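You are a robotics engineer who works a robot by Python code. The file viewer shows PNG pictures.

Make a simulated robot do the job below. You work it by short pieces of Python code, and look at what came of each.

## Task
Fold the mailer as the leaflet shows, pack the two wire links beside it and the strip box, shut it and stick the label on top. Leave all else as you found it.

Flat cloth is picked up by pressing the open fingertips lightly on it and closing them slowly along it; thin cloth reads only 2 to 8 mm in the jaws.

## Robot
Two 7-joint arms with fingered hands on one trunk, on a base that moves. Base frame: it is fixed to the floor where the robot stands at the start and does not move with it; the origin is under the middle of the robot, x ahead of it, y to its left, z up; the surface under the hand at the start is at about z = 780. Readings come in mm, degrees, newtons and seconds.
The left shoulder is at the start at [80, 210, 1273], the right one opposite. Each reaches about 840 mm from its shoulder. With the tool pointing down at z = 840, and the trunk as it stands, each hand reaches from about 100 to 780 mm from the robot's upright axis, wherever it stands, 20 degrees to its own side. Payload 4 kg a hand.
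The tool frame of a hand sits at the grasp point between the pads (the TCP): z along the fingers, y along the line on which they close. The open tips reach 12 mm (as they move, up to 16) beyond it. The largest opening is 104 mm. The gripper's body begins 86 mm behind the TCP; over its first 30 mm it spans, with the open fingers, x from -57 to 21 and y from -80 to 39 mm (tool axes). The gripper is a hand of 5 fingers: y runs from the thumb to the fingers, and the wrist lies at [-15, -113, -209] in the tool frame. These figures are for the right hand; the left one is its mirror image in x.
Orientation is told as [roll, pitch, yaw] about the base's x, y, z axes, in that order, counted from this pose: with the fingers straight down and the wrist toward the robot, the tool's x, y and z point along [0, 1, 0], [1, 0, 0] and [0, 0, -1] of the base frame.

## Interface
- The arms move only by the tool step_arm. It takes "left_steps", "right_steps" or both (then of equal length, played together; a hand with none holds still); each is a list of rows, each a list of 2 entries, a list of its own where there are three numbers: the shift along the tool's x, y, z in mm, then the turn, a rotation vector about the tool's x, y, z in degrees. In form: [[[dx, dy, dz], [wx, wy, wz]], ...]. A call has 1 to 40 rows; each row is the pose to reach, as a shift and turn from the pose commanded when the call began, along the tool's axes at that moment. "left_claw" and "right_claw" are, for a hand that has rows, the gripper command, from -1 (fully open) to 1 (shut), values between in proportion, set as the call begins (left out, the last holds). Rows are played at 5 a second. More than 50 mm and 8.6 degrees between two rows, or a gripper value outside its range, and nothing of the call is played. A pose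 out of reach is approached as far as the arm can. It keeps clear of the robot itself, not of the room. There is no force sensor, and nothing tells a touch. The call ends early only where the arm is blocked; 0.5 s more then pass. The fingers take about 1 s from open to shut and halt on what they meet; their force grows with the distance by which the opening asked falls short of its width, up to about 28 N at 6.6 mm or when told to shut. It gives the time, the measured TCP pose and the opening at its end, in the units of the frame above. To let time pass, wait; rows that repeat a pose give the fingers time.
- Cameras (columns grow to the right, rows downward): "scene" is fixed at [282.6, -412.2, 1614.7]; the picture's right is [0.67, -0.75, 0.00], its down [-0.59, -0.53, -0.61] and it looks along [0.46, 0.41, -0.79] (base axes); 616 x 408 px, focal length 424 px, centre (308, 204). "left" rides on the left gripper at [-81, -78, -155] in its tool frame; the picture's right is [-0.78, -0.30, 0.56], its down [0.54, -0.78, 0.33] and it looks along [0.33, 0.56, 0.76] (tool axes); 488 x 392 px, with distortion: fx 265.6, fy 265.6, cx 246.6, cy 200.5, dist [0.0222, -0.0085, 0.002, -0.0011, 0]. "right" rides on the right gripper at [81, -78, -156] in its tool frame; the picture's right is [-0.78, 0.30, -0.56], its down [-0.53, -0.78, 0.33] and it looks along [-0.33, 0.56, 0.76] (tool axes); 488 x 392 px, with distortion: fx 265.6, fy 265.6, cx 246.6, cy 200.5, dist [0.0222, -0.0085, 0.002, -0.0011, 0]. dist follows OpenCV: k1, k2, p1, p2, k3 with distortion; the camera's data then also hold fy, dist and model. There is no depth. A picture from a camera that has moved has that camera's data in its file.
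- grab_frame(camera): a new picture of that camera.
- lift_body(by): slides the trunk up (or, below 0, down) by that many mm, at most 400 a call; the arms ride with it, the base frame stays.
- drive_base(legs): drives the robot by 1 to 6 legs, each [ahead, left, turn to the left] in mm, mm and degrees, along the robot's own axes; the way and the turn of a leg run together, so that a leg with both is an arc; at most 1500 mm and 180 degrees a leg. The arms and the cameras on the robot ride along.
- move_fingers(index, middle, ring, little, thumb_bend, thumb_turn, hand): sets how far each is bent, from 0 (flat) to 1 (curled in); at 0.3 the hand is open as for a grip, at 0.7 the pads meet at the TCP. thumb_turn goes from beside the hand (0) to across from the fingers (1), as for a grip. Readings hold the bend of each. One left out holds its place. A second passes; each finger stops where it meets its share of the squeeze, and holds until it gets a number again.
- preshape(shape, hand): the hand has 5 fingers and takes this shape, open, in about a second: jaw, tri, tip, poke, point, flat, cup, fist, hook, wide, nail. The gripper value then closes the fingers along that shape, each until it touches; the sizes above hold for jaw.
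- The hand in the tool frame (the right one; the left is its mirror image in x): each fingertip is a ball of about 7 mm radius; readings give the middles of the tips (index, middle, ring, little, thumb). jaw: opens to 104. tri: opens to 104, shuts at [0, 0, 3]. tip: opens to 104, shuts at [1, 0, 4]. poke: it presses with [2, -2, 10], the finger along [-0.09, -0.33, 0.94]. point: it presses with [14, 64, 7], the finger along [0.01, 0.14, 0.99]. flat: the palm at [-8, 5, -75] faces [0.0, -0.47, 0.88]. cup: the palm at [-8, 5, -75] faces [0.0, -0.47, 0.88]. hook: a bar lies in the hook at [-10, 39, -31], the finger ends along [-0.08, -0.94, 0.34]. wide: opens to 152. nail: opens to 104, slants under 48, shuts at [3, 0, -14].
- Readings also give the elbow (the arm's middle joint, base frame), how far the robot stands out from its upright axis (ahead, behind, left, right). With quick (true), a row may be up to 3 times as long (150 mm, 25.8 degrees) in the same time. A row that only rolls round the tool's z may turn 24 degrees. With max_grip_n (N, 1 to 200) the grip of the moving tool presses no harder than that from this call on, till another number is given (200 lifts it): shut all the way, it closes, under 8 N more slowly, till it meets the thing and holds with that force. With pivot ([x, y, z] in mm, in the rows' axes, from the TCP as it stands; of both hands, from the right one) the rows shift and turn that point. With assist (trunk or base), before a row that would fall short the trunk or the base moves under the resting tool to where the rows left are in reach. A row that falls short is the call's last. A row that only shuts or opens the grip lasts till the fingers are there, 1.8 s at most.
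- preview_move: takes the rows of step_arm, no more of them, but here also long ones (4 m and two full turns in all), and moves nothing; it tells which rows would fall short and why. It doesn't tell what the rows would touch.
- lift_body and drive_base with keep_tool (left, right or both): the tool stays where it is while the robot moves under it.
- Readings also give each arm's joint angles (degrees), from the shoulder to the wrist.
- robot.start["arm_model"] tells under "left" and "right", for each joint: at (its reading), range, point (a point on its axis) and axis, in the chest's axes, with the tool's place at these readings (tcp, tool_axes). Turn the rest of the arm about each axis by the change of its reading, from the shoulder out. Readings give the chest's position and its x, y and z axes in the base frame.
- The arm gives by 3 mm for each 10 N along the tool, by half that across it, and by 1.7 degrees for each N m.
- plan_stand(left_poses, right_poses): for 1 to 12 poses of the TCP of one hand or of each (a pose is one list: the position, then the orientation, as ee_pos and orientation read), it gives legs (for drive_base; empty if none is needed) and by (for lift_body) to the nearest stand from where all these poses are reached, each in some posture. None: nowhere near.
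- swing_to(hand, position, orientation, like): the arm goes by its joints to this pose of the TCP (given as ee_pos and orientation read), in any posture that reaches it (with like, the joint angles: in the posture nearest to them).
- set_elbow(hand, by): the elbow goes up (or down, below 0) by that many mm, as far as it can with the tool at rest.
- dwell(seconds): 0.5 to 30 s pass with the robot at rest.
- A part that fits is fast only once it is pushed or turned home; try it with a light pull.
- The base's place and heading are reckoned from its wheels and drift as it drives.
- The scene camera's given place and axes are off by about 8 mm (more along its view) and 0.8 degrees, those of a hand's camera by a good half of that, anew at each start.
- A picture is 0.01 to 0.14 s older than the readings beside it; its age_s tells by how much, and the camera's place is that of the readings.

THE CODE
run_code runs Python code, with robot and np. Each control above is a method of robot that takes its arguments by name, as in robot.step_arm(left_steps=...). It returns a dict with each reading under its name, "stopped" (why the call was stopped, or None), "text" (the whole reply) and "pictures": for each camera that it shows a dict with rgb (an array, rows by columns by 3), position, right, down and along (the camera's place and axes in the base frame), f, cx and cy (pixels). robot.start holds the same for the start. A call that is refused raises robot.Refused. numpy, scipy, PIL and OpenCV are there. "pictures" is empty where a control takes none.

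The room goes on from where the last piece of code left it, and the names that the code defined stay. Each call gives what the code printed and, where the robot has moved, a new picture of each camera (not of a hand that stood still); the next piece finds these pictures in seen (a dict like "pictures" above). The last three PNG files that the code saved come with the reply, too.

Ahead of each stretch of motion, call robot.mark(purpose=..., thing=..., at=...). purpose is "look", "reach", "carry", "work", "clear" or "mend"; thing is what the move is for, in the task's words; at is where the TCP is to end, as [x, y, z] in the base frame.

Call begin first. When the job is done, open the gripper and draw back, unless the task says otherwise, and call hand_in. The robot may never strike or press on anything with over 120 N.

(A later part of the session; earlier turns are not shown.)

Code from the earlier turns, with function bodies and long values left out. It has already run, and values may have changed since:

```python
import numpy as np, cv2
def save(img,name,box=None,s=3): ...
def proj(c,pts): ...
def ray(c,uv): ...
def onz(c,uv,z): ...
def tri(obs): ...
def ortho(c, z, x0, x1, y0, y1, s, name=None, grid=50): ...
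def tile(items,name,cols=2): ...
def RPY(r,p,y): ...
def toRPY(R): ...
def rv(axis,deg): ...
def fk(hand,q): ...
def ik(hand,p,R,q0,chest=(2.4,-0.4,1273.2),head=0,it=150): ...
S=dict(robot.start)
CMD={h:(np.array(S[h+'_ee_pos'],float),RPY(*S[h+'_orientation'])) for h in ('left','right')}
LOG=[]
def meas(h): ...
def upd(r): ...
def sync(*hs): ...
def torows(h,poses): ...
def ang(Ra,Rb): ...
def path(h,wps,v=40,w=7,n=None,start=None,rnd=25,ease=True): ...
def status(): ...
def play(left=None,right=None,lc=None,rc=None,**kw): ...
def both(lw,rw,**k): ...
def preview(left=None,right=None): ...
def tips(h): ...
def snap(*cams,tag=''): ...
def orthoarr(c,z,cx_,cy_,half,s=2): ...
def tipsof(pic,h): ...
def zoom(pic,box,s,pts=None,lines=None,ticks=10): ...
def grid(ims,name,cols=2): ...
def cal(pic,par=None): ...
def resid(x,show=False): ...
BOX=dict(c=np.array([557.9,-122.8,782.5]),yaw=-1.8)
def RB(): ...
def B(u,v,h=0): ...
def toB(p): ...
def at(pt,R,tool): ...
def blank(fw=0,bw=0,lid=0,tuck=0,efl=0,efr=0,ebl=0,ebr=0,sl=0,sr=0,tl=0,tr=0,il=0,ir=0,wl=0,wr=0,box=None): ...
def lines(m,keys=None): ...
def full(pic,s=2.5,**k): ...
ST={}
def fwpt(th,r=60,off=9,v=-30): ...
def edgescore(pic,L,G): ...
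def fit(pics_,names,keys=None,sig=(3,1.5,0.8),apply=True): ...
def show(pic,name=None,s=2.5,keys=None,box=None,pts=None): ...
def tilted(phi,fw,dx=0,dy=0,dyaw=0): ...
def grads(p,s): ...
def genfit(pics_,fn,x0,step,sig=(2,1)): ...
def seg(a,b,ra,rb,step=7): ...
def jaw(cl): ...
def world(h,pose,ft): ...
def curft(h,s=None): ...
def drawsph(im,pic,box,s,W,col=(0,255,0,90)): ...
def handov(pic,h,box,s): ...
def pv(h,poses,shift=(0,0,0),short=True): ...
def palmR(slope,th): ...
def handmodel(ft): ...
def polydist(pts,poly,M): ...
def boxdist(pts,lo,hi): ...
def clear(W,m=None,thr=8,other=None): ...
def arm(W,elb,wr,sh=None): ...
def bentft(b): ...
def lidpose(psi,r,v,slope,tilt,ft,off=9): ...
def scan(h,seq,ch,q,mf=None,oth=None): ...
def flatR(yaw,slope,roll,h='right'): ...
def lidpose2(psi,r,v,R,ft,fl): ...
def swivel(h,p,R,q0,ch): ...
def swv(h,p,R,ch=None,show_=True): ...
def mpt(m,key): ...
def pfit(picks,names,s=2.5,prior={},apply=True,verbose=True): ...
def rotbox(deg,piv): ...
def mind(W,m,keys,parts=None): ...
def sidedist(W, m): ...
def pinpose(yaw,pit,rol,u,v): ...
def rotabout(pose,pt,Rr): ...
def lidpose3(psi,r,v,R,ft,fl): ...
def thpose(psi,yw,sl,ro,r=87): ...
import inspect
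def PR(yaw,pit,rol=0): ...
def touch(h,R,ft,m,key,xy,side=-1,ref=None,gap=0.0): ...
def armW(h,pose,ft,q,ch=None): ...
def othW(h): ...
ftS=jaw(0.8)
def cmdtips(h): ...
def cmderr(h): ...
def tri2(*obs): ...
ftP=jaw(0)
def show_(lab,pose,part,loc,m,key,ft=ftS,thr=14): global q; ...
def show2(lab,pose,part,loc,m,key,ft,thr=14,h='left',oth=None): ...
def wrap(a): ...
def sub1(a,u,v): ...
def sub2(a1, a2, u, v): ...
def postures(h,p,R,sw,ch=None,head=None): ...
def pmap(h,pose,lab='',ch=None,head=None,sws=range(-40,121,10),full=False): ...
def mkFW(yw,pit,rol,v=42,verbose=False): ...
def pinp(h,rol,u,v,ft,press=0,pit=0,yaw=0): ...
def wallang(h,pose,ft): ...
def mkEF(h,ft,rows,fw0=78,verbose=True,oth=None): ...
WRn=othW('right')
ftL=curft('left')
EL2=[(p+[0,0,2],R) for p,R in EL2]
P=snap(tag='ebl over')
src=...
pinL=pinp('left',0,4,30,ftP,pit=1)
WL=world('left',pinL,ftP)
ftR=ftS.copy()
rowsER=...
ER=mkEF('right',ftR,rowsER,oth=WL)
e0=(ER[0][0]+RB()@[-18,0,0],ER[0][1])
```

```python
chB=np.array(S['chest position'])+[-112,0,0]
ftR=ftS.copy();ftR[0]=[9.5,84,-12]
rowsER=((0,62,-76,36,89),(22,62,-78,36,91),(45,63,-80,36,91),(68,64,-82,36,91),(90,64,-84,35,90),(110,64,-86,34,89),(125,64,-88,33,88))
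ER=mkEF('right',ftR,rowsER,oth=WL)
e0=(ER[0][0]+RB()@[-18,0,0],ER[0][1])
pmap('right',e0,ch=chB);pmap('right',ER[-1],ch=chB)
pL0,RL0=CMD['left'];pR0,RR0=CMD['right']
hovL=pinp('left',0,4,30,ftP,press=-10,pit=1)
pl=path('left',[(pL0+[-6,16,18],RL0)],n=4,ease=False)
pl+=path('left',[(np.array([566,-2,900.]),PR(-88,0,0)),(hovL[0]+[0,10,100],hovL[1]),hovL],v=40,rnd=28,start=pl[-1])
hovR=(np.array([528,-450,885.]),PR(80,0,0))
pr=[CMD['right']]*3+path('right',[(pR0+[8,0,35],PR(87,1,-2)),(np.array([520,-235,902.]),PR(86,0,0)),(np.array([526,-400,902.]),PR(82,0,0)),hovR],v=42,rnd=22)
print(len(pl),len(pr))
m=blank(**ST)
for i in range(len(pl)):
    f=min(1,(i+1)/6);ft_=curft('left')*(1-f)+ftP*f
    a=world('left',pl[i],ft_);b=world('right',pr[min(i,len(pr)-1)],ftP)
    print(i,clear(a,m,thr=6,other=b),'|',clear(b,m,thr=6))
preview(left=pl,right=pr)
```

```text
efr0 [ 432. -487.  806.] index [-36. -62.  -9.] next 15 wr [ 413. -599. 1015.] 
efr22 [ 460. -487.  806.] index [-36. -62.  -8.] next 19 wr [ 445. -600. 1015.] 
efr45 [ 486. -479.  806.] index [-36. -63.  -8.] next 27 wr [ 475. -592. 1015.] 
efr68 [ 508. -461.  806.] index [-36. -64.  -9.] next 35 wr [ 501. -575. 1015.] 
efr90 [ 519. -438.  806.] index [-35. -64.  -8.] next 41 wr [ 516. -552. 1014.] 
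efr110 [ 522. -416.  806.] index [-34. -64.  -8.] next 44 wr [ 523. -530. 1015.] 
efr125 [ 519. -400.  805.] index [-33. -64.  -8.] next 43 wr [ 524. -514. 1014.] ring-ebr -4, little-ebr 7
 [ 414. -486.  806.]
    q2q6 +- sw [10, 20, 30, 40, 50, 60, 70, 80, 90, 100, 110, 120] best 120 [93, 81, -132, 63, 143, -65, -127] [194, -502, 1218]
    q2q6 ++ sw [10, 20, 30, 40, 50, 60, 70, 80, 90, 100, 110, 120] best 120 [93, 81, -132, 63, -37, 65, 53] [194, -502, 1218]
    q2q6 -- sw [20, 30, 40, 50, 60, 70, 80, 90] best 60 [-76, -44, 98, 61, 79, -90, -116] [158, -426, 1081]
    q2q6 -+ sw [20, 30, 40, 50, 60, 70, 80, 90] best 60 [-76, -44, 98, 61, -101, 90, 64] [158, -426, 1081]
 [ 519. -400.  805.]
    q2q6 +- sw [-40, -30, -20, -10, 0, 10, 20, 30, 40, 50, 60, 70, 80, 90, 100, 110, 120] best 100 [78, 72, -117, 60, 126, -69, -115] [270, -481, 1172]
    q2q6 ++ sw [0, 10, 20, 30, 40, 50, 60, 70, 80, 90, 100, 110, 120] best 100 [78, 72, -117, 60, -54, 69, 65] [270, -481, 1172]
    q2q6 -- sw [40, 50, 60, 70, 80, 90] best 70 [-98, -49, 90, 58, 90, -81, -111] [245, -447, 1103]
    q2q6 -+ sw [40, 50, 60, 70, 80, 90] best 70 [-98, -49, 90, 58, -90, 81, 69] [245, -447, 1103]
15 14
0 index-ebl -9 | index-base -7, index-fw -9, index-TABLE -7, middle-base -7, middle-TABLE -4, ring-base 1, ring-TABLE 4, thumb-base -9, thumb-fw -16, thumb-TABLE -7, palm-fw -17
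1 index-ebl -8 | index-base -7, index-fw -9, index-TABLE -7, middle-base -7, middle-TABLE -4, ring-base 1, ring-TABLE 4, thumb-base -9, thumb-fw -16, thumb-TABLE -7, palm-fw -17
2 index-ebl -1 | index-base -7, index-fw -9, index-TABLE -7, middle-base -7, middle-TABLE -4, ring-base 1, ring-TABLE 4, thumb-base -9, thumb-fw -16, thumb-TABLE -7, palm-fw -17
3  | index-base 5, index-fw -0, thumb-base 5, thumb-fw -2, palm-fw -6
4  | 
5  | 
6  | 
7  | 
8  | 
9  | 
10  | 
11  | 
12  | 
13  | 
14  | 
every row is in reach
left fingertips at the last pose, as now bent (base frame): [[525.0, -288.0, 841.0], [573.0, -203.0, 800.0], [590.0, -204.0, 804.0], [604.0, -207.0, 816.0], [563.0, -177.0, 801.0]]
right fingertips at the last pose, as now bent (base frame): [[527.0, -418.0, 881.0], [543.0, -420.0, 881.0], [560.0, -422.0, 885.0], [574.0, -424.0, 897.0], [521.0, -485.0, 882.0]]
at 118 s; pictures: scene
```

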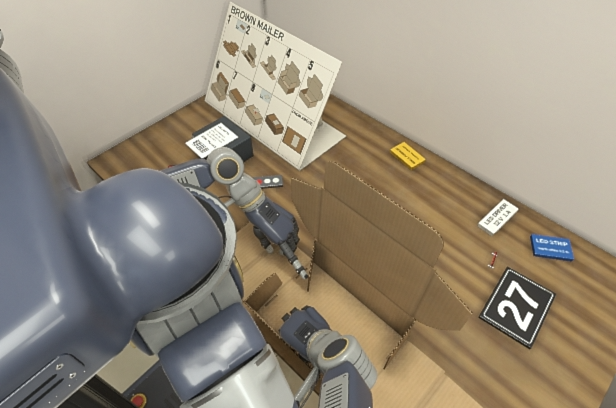

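```python
def rollabout(pose,pt,axis,deg): return rotabout(pose,np.array(pt),rv(axis,deg))
ct=pR0+RR0@np.array([3,0,4.]);axv=RB()@[0,1,0]
un=[rollabout((pR0,RR0),ct,axv,a) for a in (4,9,14)]
pr=un+path('right',[(un[-1][0]+[4,0,40],un[-1][1]),(np.array([520,-235,902.]),PR(86,0,0)),(np.array([526,-400,902.]),PR(82,0,0)),hovR],v=42,rnd=22,start=un[-1])
print([np.round(toRPY(p[1])).tolist() for p in un],np.round(pr[3][0]-pr[2][0]))
robot.mark(purpose='reach',thing='mailer base and front right ear',at=np.round(hovL[0]).tolist())
ok=play(left=pl,right=pr,lc=0.0)
status()
if ok:
    robot.mark(purpose='reach',thing='mailer front right ear',at=np.round(e0[0]).tolist())
    upd(robot.drive_base(legs=[[-112,0,0]],keep_tool='left'))
    status()
def resync(*hs):
    for h in hs or ('left','right'):
        t=cmdtips(h);f=np.array(S[h+'_fingertips']);p,R=meas(h)
        if ang(R,CMD[h][1])<1.2: R=CMD[h][1]
        CMD[h]=((t-f@R.T).mean(0),R)
resync();print(CMD['left'][0],CMD['right'][0],curft('left'))
P=snap(tag='swapped')
for k in ('left','right','scene'): show(P[k],k+'.png',2.5)
```

```text
[[-9.0, -1.0, 88.0], [-4.0, -1.0, 88.0], [1.0, -1.0, 87.0]] [ 3. -0. 28.]
left [ 561.4 -190.5  805.4] [ -0.1  -0.7 -92.9] err [ 0.9 -0.6  1. ] dang [0.3 0.1 0.1] gap 51.1 q [-38.2, 20.5, -13.7, 69.8, 32.4, -62.9, -49.1] elb [392.7, 160.4, 992.1]
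right [ 526.2 -451.1  883.1] [-0.2  0.  80. ] err [-1.8 -1.1 -1.9] dang [-0.  -0.2  0. ] gap 51.8 q [99.4, 78.1, -115.4, 76.7, 121.7, -73.1, -113.3] elb [259.1, -498.7, 1230.3]
t 122.5 chest [245.1, -3.8, 1282.3] [241.4, -2.4, 0.3]
left [ 563.6 -190.1  803.9] [  0.1  -1.1 -92.9] err [ 3.1 -0.2 -0.5] dang [-0.1 -0.1  0.1] gap 51.1 q [-32.8, 37.7, -10.5, 45.1, 40.4, -61.6, -64.0] elb [351.6, 122.0, 1031.4]
right [ 416.5 -450.5  883.8] [-0.1  0.1 80.1] err [-111.5   -0.5   -1.2] dang [-0.1 -0.1  0.1] gap 51.8 q [99.4, 78.1, -115.3, 76.6, 121.7, -73.2, -113.3] elb [145.9, -500.0, 1226.7]
t 125.5 chest [133.5, -2.4, 1282.8] [126.8, 1.9, 0.3]
[ 562.85 -189.9   804.33] [ 415.8  -451.71  884.  ] [[  6.1  32.9   3.6]
 [-10.8  33.    4.2]
 [-27.4  33.4  -0.3]
 [-41.9  35.1 -13.1]
 [ -0.1 -33.6   3. ]]
at 125 s; pictures: scene, right, left, left.png, right.png, scene.png
```

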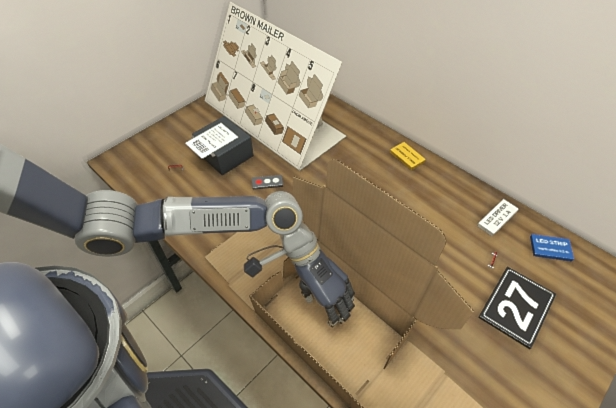

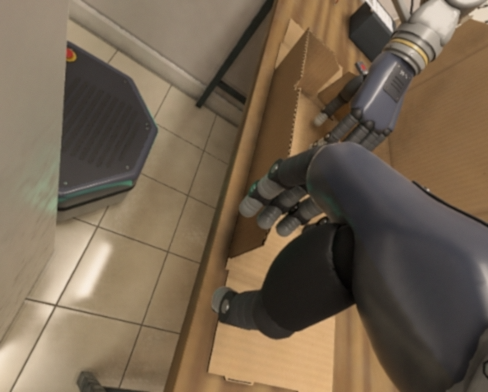

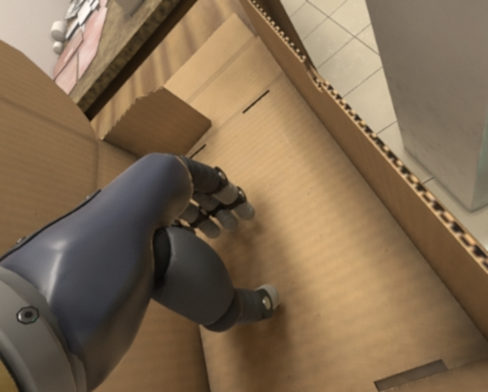

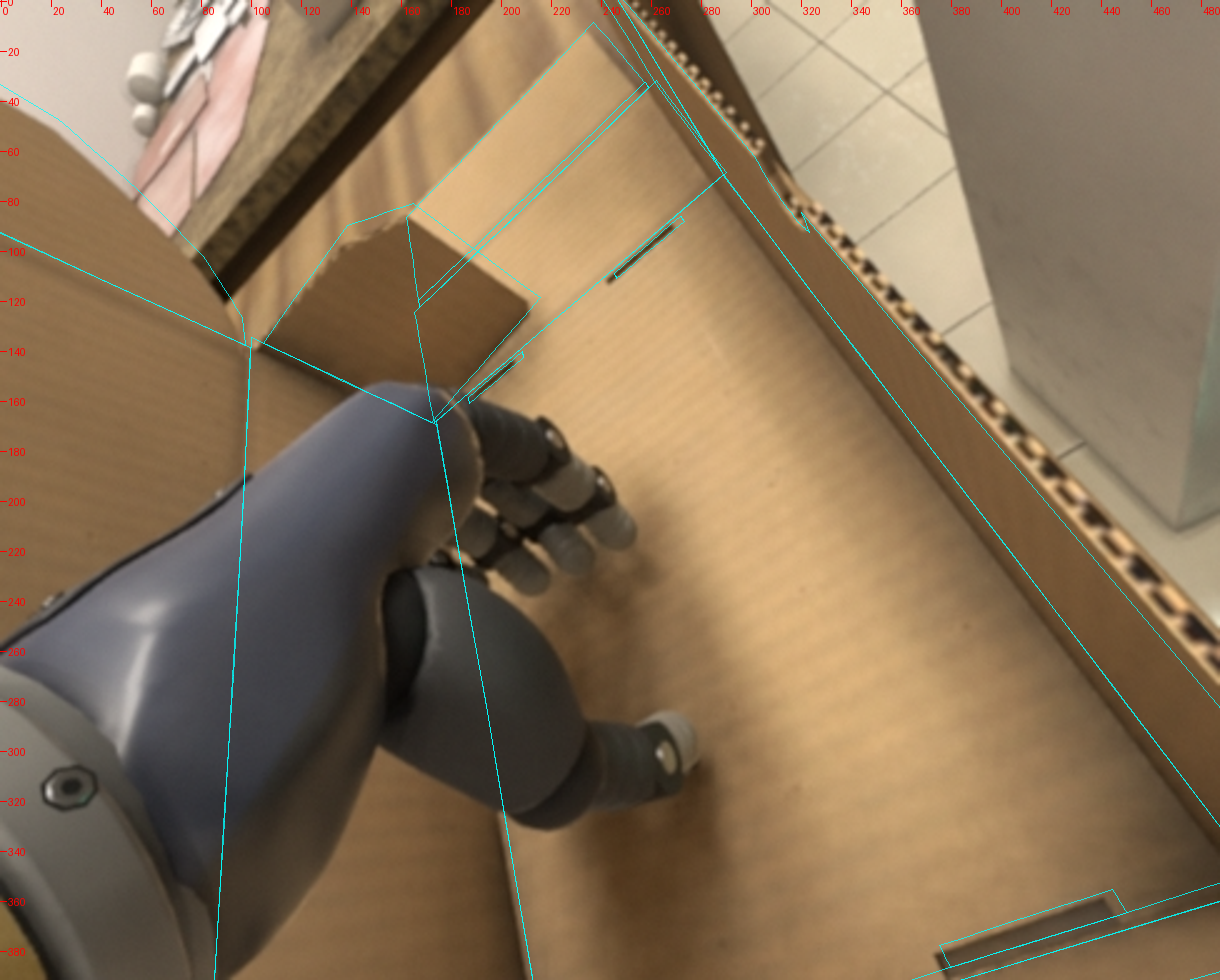

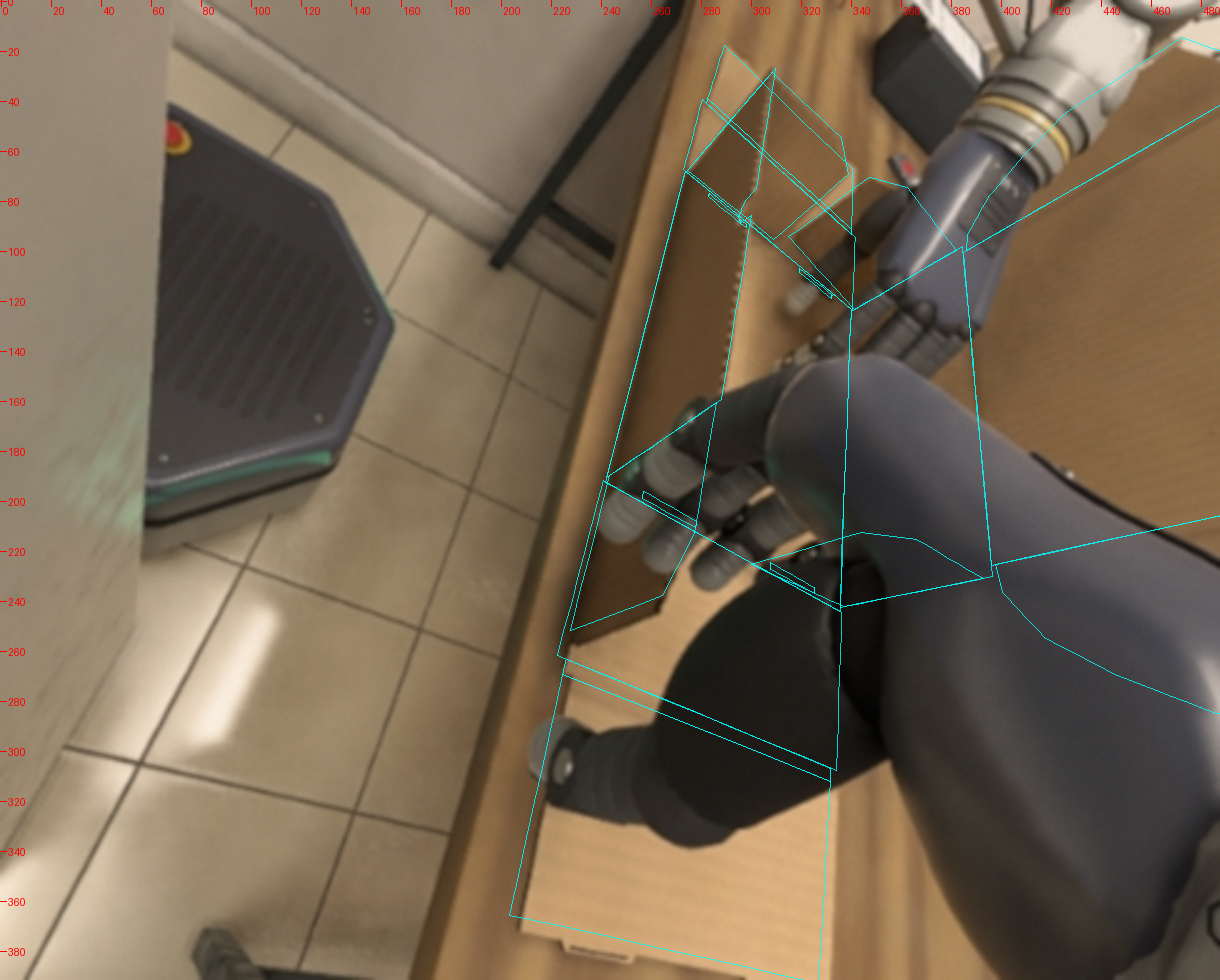

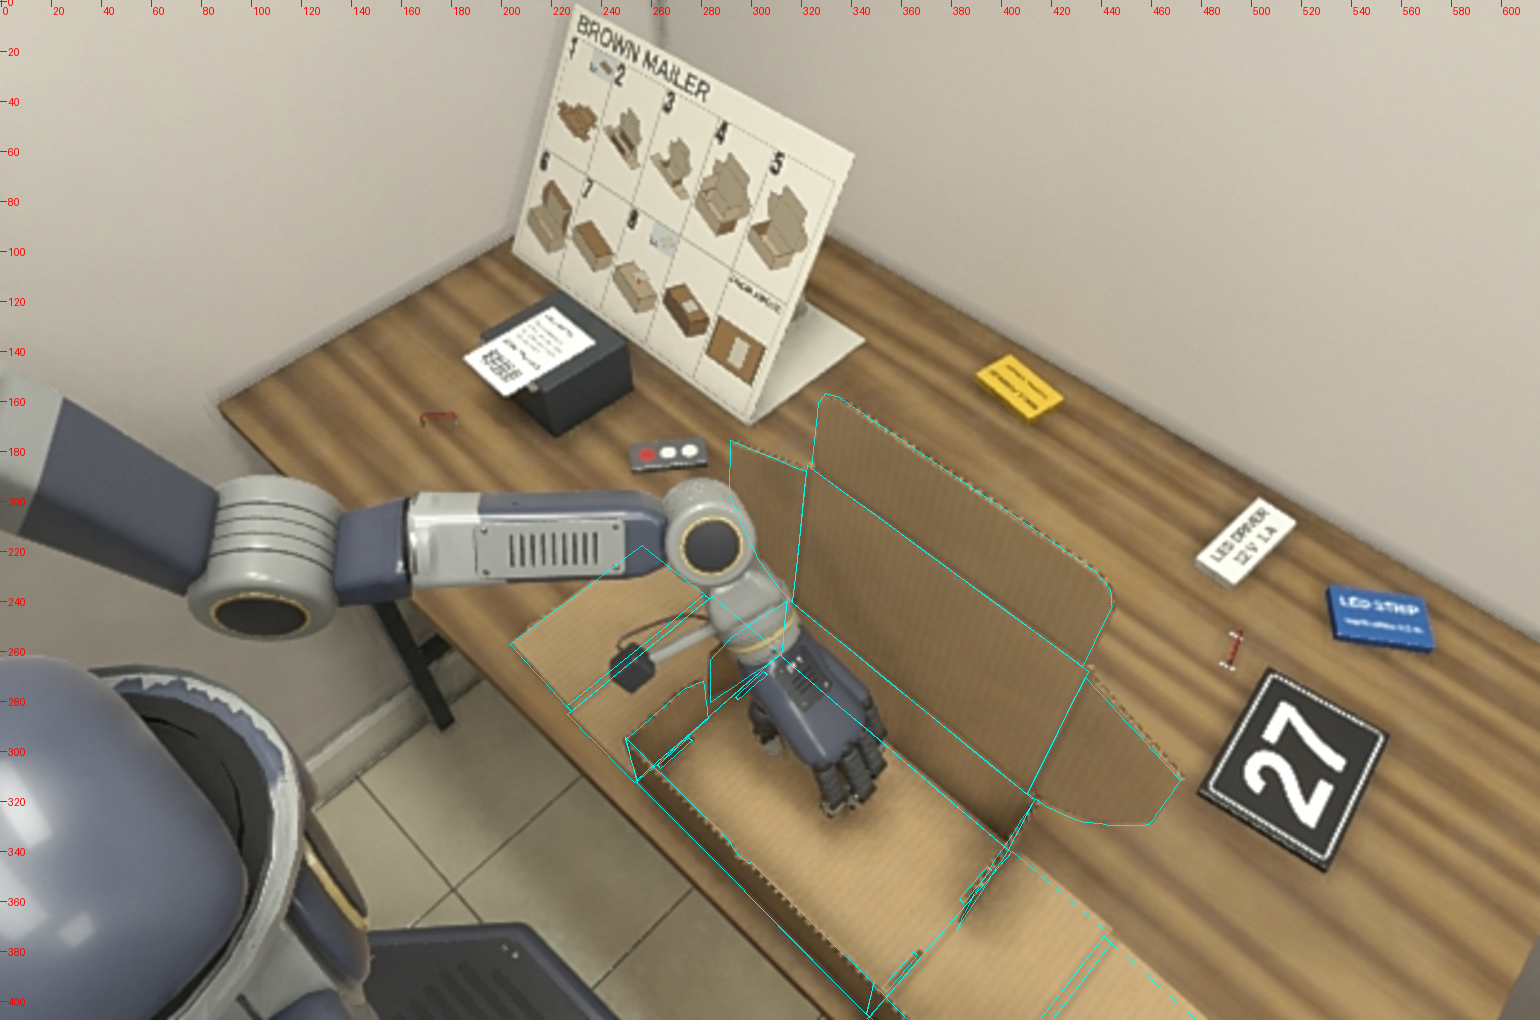

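```python
pfit([(P['left'],{'slot-1-1':(640,254),'slot1-1':(1023,930),('fw',6):(790,195),('ebr',1):(528,305)}),
      (P['right'],{('ir',1):(521,931),('efr',1):(575,645),('il',1):(725,45),('base',1):(686,170),('efl',4):(772,68)})],['x','y','yaw','fw'])
pinL=pinp('left',0,6,30,ftP,pit=1);pinLp=pinp('left',0,6,30,ftP,pit=1,press=9)
WL=world('left',pinL,ftP)
ER=mkEF('right',ftR,rowsER,oth=WL)
e0=(ER[0][0]+RB()@[-16,0,0],ER[0][1])
pr=path('right',[(e0[0]+[-4,0,35],e0[1]),e0],v=30,rnd=15,n=5)
pl=path('left',[pinL,pinLp],n=len(pr),rnd=0)
t=robot.preview_move(left_steps=torows('left',pl+[pl[-1]]*len(ER)),right_steps=torows('right',pr+ER))['text'];print(t[:200])
if t.startswith('every'):
    upd(robot.move_fingers(index=0.12,middle=0.66,ring=0.66,little=0.66,thumb_bend=0.66,hand='right'))
    ok=play(left=pl,right=pr)
    status();print(curft('right'))
    robot.mark(purpose='work',thing='mailer front right ear',at=np.round(ER[-1][0]).tolist())
    ok=ok and play(right=path('right',ER[:3],v=18,rnd=10))
    status();print(curft('right'))
    P=snap(tag='efr half');ST.update(efr=45,fw=91)
    for k in ('left','right'): show(P[k],k+'.png',2.5)
```

```text
c [ 554.03 -220.38  782.5 ] yaw -2.1 tilt [0 0] {'fw': 88.0, 'bw': 86.0, 'lid': 0.0, 'wr': 1.0, 'ebr': 83.0, 'efl': 90.0, 'ebl': 84.0}
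rms 1.99 [('left', 'slot1-1', [-0.6, -4.4]), ('left', ('fw', 6), [1.4, 5.0])]
efr0 [ 438. -490.  806.] index [-36. -62.  -9.] next 15 wr [ 421. -603. 1015.] 
efr22 [ 466. -490.  806.] index [-36. -62.  -8.] next 19 wr [ 453. -603. 1015.] 
efr45 [ 492. -481.  806.] index [-36. -63.  -8.] next 27 wr [ 483. -595. 1015.] 
efr68 [ 513. -463.  806.] index [-36. -64.  -8.] next 35 wr [ 508. -577. 1015.] 
efr90 [ 524. -440.  806.] index [-35. -64.  -8.] next 41 wr [ 523. -554. 1014.] 
efr110 [ 527. -418.  806.] index [-34. -64.  -9.] next 44 wr [ 530. -532. 1015.] 
efr125 [ 524. -402.  805.] index [-33. -64.  -9.] next 43 wr [ 531. -515. 1014.] ring-ebr -4, little-ebr 7
every row is in reach
left fingertips at the last pose, as now bent (base frame): [[557.0, -224.0, 782.0], [574.0, -225.0, 782.0], [591.0, -225.0, 786.0], [604.0, -228.0, 799.0], [565.0, -157.0, 782.0
left [ 565.5 -193.3  794.9] [  0.2  -0.5 -91.9] err [ 1.4 -2.1  9.5] dang [ 0.5 -0.2  0.2] gap 52.8 q [-33.6, 38.8, -10.4, 41.5, 40.3, -59.1, -64.0] elb [356.2, 117.9, 1032.7]
right [ 419.9 -486.8  805.5] [-0.1 -0.2 74.3] err [-1.8  2.4 -0.8] dang [ 0.2 -0.2  0.4] gap 83.2 q [94.5, 67.5, -115.3, 56.7, 120.8, -72.4, -121.4] elb [174.3, -488.8, 1175.4]
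t 128.2 chest [131.9, -3.9, 1281.4] [126.8, 1.9, 0.3]
[[  9.2  83.1 -11.1]
 [-10.7  13.7   4.7]
 [-27.6  13.6   0.1]
 [-42.7  14.4 -12. ]
 [  2.9 -13.6   3.1]]
left [ 564.7 -193.   794.6] [  0.   -0.4 -91.8] err [ 0.6 -1.8  9.2] dang [ 0.6 -0.   0.3] gap 52.2 q [-33.6, 38.7, -10.4, 41.6, 40.3, -59.2, -63.8] elb [354.1, 115.1, 1034.6]
right [ 492.9 -479.5  807.6] [-0.3 -0.1 78.3] err [0.7 1.4 1.8] dang [ 0.  -0.3  0.4] gap 85.5 q [79.4, 66.8, -111.5, 45.3, 123.9, -74.5, -121.9] elb [244.2, -484.0, 1170.4]
t 129.7 chest [132.2, -3.5, 1281.4] [126.8, 1.9, 0.3]
[[  5.6  84.9 -13.8]
 [-10.7  13.7   4.7]
 [-27.6  13.6   0.1]
 [-42.7  14.4 -12. ]
 [  2.9 -13.6   3.1]]
at 130 s; pictures: scene, right, left, left.png, right.png
```

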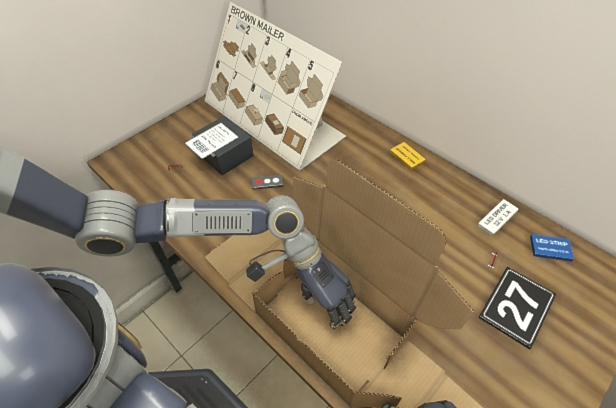

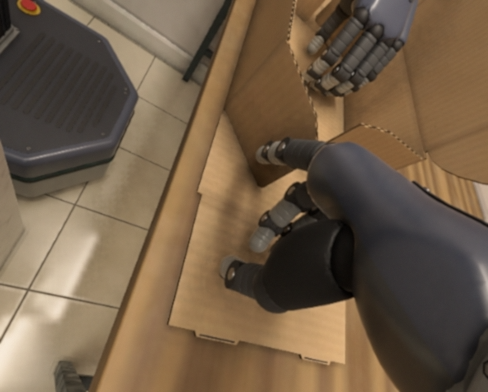

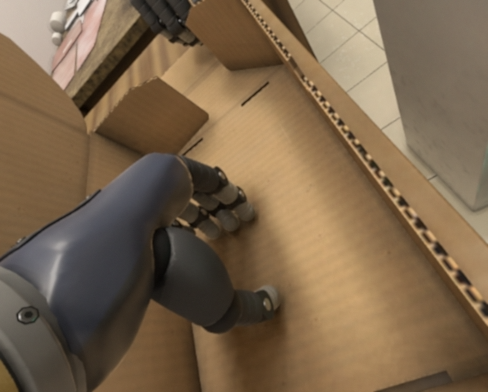

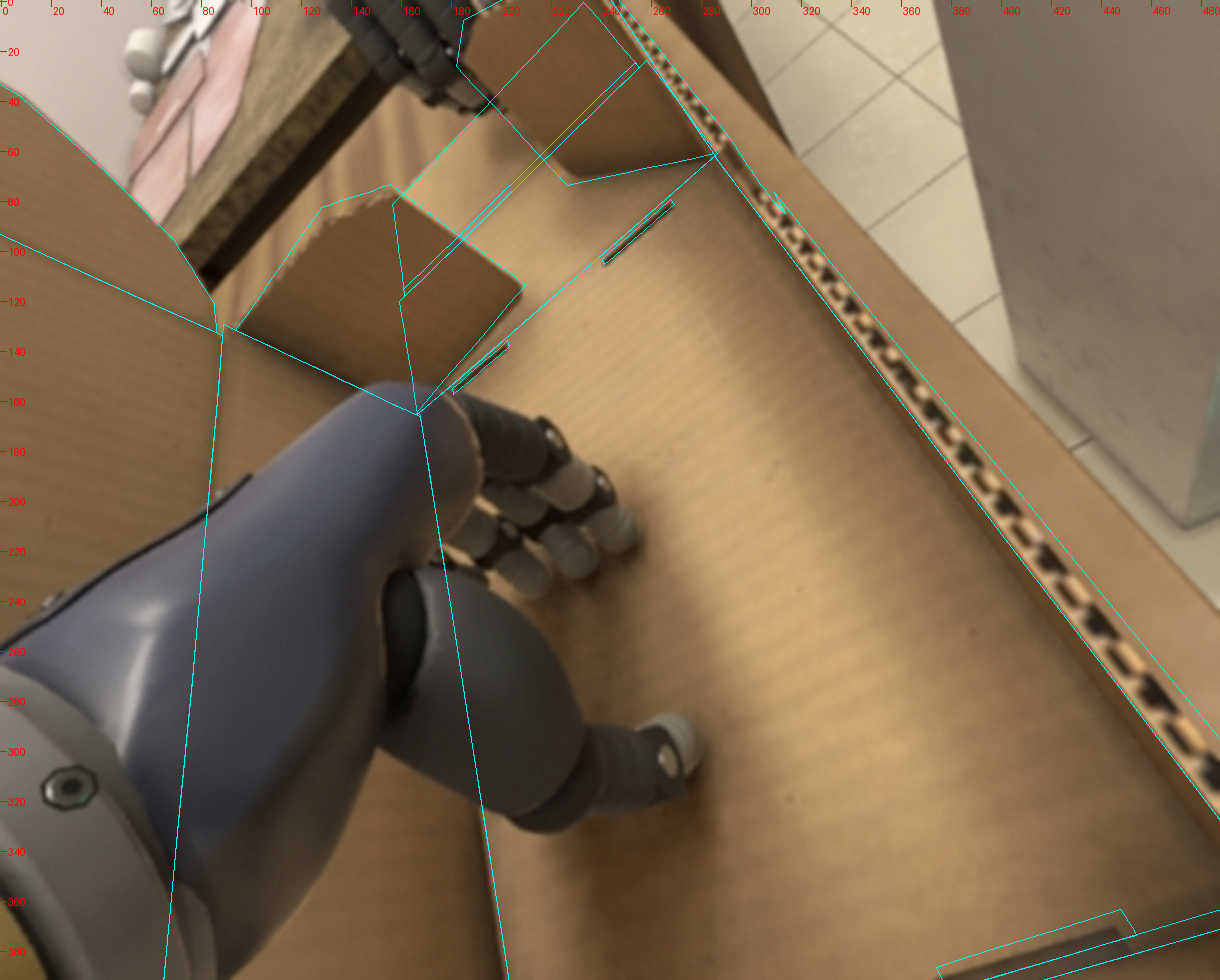

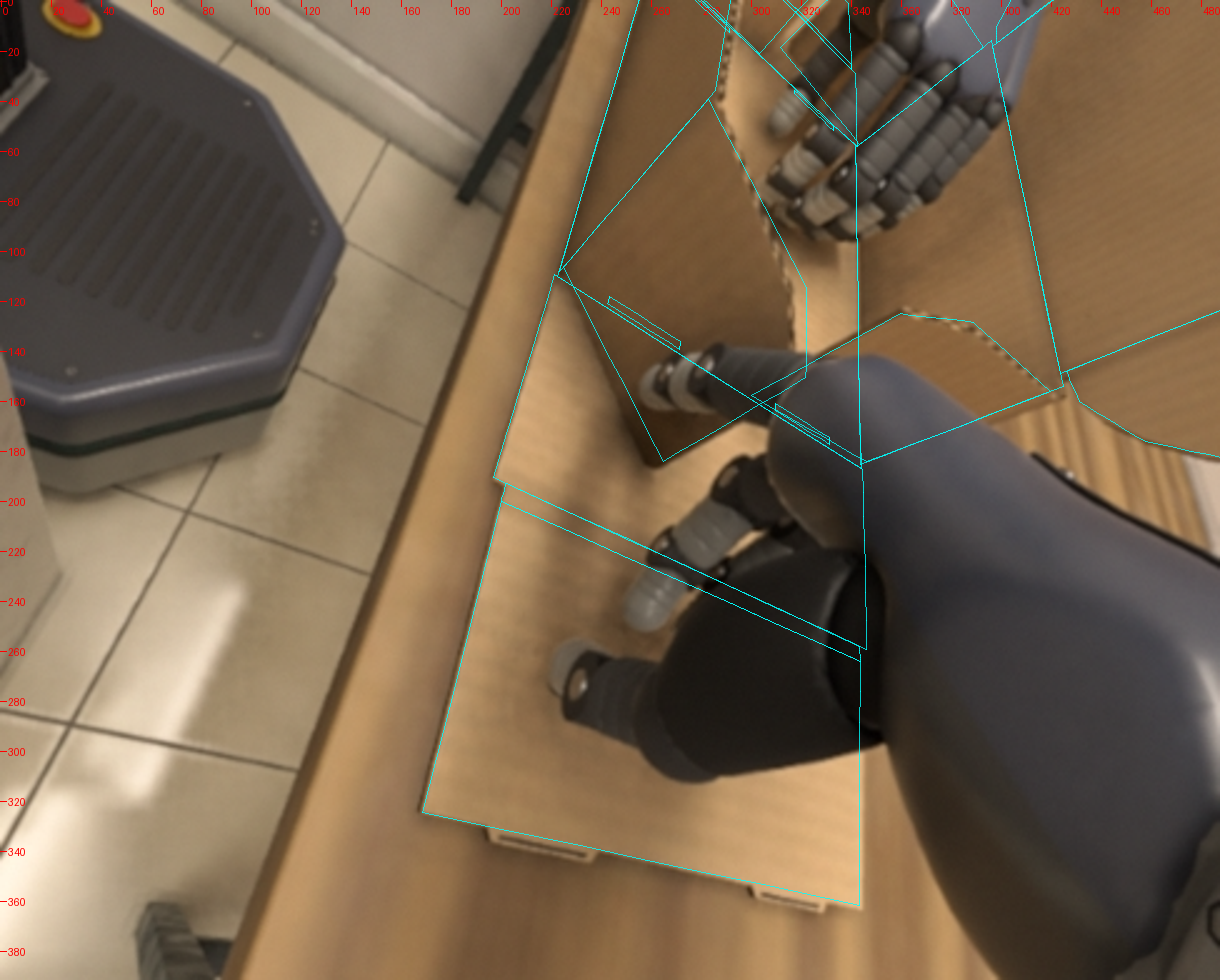

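```python
ftR=curft('right');ftR[0]=[9,85,-13]
ER2=mkEF('right',ftR,((68,64,-82,36,92),(90,64,-84,35,91),(110,64,-86,34,90),(125,64,-87,33,89)),verbose=False)
ok=play(right=path('right',ER2,v=18,rnd=10))
status();print(curft('right'))
P=snap(tag='efr over');ST.update(efr=125,fw=89)
for k in ('left','right'): show(P[k],k+'.png',2.5)
```

```text
left [ 564.4 -192.5  794.9] [  0.   -0.1 -91.7] err [ 0.3 -1.3  9.5] dang [ 0.9 -0.   0.4] gap 52.0 q [-33.6, 38.8, -10.5, 42.0, 39.9, -59.7, -63.1] elb [351.4, 120.2, 1033.8]
right [ 524.8 -401.   803.2] [-0.1 -0.3 84.7] err [ 2.3  1.6 -0.3] dang [ 0.3 -0.1 -0.2] gap 91.4 q [74.2, 66.3, -112.6, 54.9, 121.4, -69.1, -114.7] elb [271.6, -483.6, 1164.5]
t 132.7 chest [131.7, -1.8, 1279.5] [126.8, 1.9, 0.3]
[[ 19.2  88.7 -17.3]
 [-10.7  13.7   4.7]
 [-27.6  13.6   0.1]
 [-42.7  14.4 -12. ]
 [  2.9 -13.6   3.1]]
at 133 s; pictures: scene, right, left.png, right.png
```

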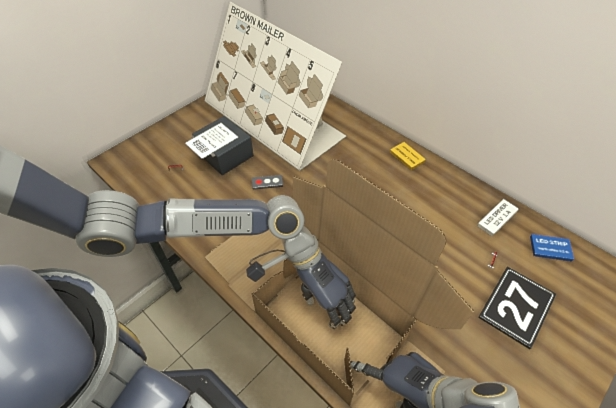

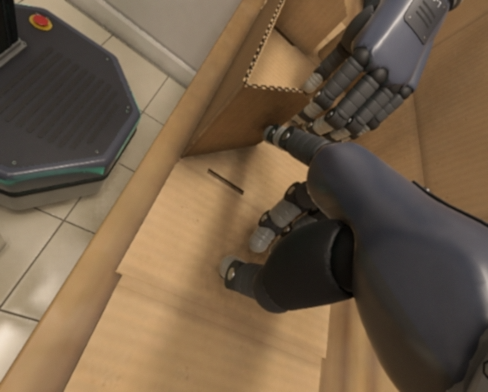

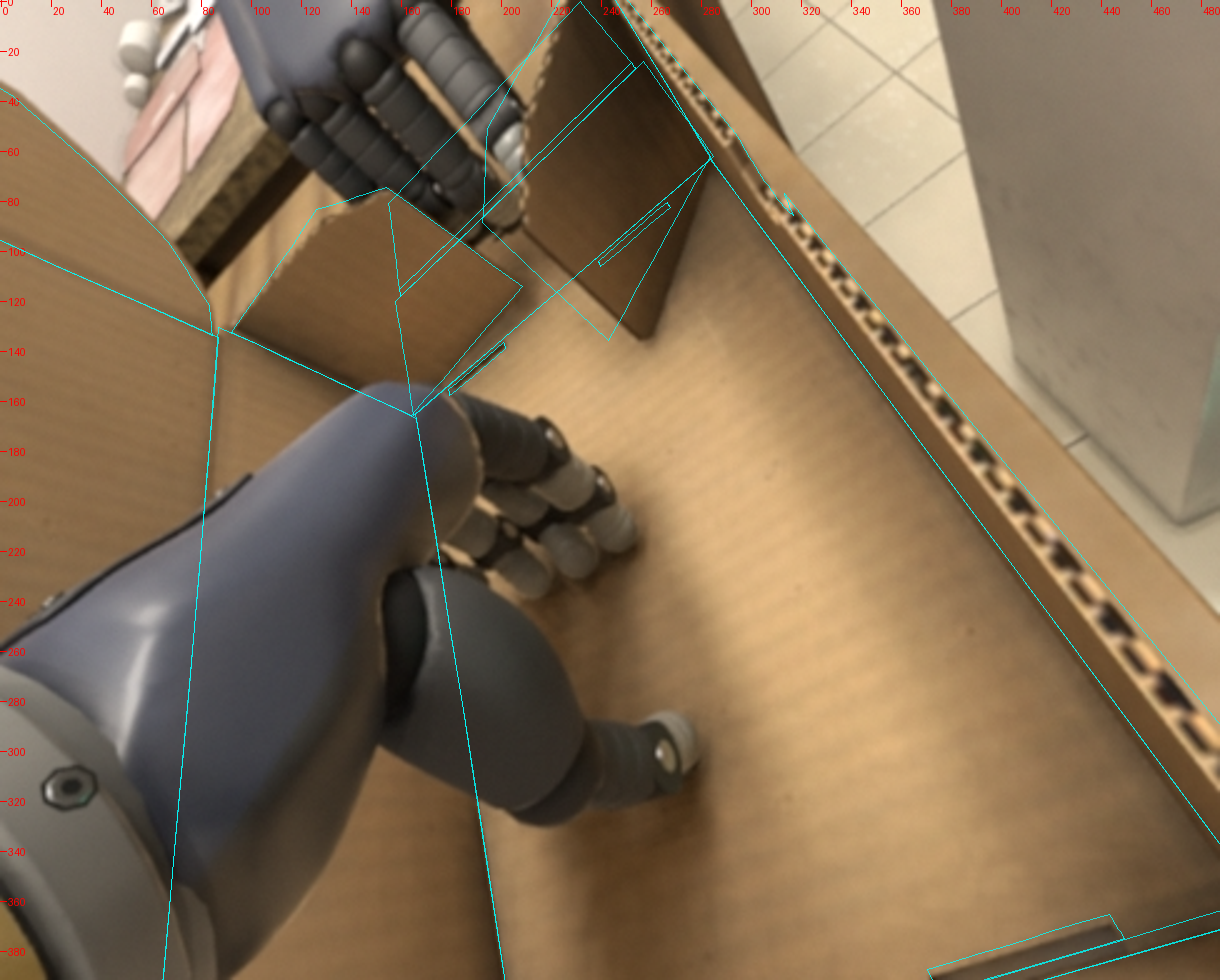

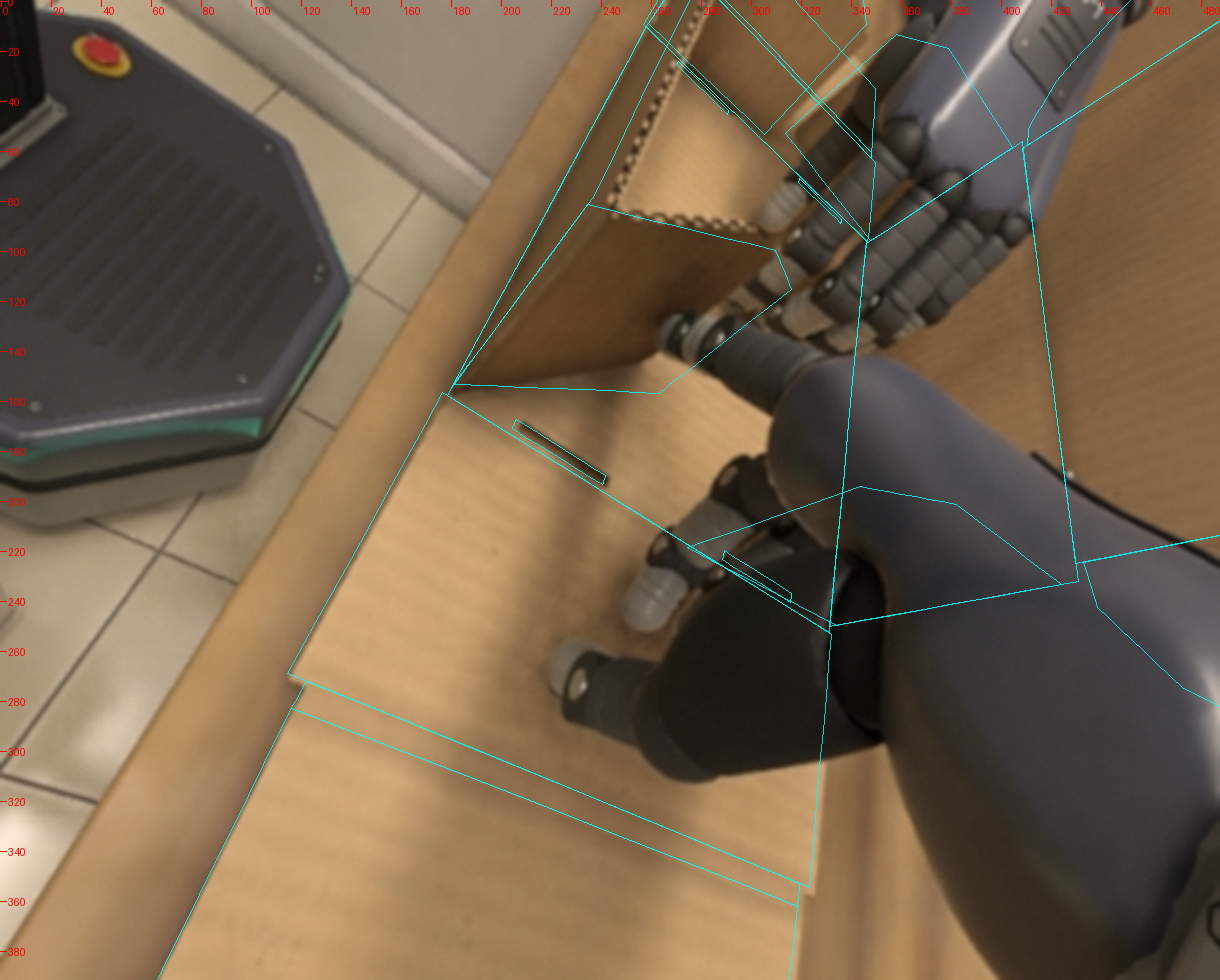

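```python
def oz(p,uv,z): return np.round(onz(cal(p),np.array(uv,float)/2.5-.5,z),1)
pl_=P['left'];pr_=P['right']
print('cab floor corners',oz(pl_,(1185,525),0),oz(pl_,(1018,372),0))
for uv in ((935,0),(975,190),(1018,372)):
    c=cal(pl_);d=ray(c,np.array(uv)/2.5-.5);o=c['position']
    for y in (-800,-1000): pass
    print('edge ray',uv,np.round(o),np.round(d,3))
print('table edge R',[oz(pr_,uv,781) for uv in ((607,0),(400,375),(210,640),(0,955))])
sw=[p for p in LOG if p['tag']=='swapped']
pr2=[p for p in sw if p['cam']=='right'][0]
print('table edge R2',[oz(pr2,uv,781) for uv in ((688,0),(560,450),(432,980))])
print('cab edge from right cam')
c=cal(pr2)
for uv in ((168,0),(143,520)):
    d=ray(c,np.array(uv)/2.5-.5);o=c['position'];t=(-325-o[1])/d[1];print(np.round(o+t*d))
full(pr2).save('right.png');full(pr_).save('left.png')
```

```text
cab floor corners [ 250.2 -326.5    0. ] [ 257.5 -604.7    0. ]
edge ray (935, 0) [ 481. -109.  954.] [-0.34 -0.74 -0.57]
edge ray (975, 190) [ 481. -109.  954.] [-0.28 -0.62 -0.73]
edge ray (1018, 372) [ 481. -109.  954.] [-0.2  -0.45 -0.87]
table edge R [array([450.3, -91.2, 781. ]), array([ 448.7, -348.6,  781. ]), array([ 440.7, -436. ,  781. ]), array([ 437.4, -495.6,  781. ])]
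table edge R2 [array([447.6, 117.6, 781. ]), array([ 432.3, -338.5,  781. ]), array([ 433.5, -548.4,  781. ])]
cab edge from right cam
[ 253. -325.  871.]
[ 253. -325.  411.]
at 133 s; pictures: right.png, left.png
```

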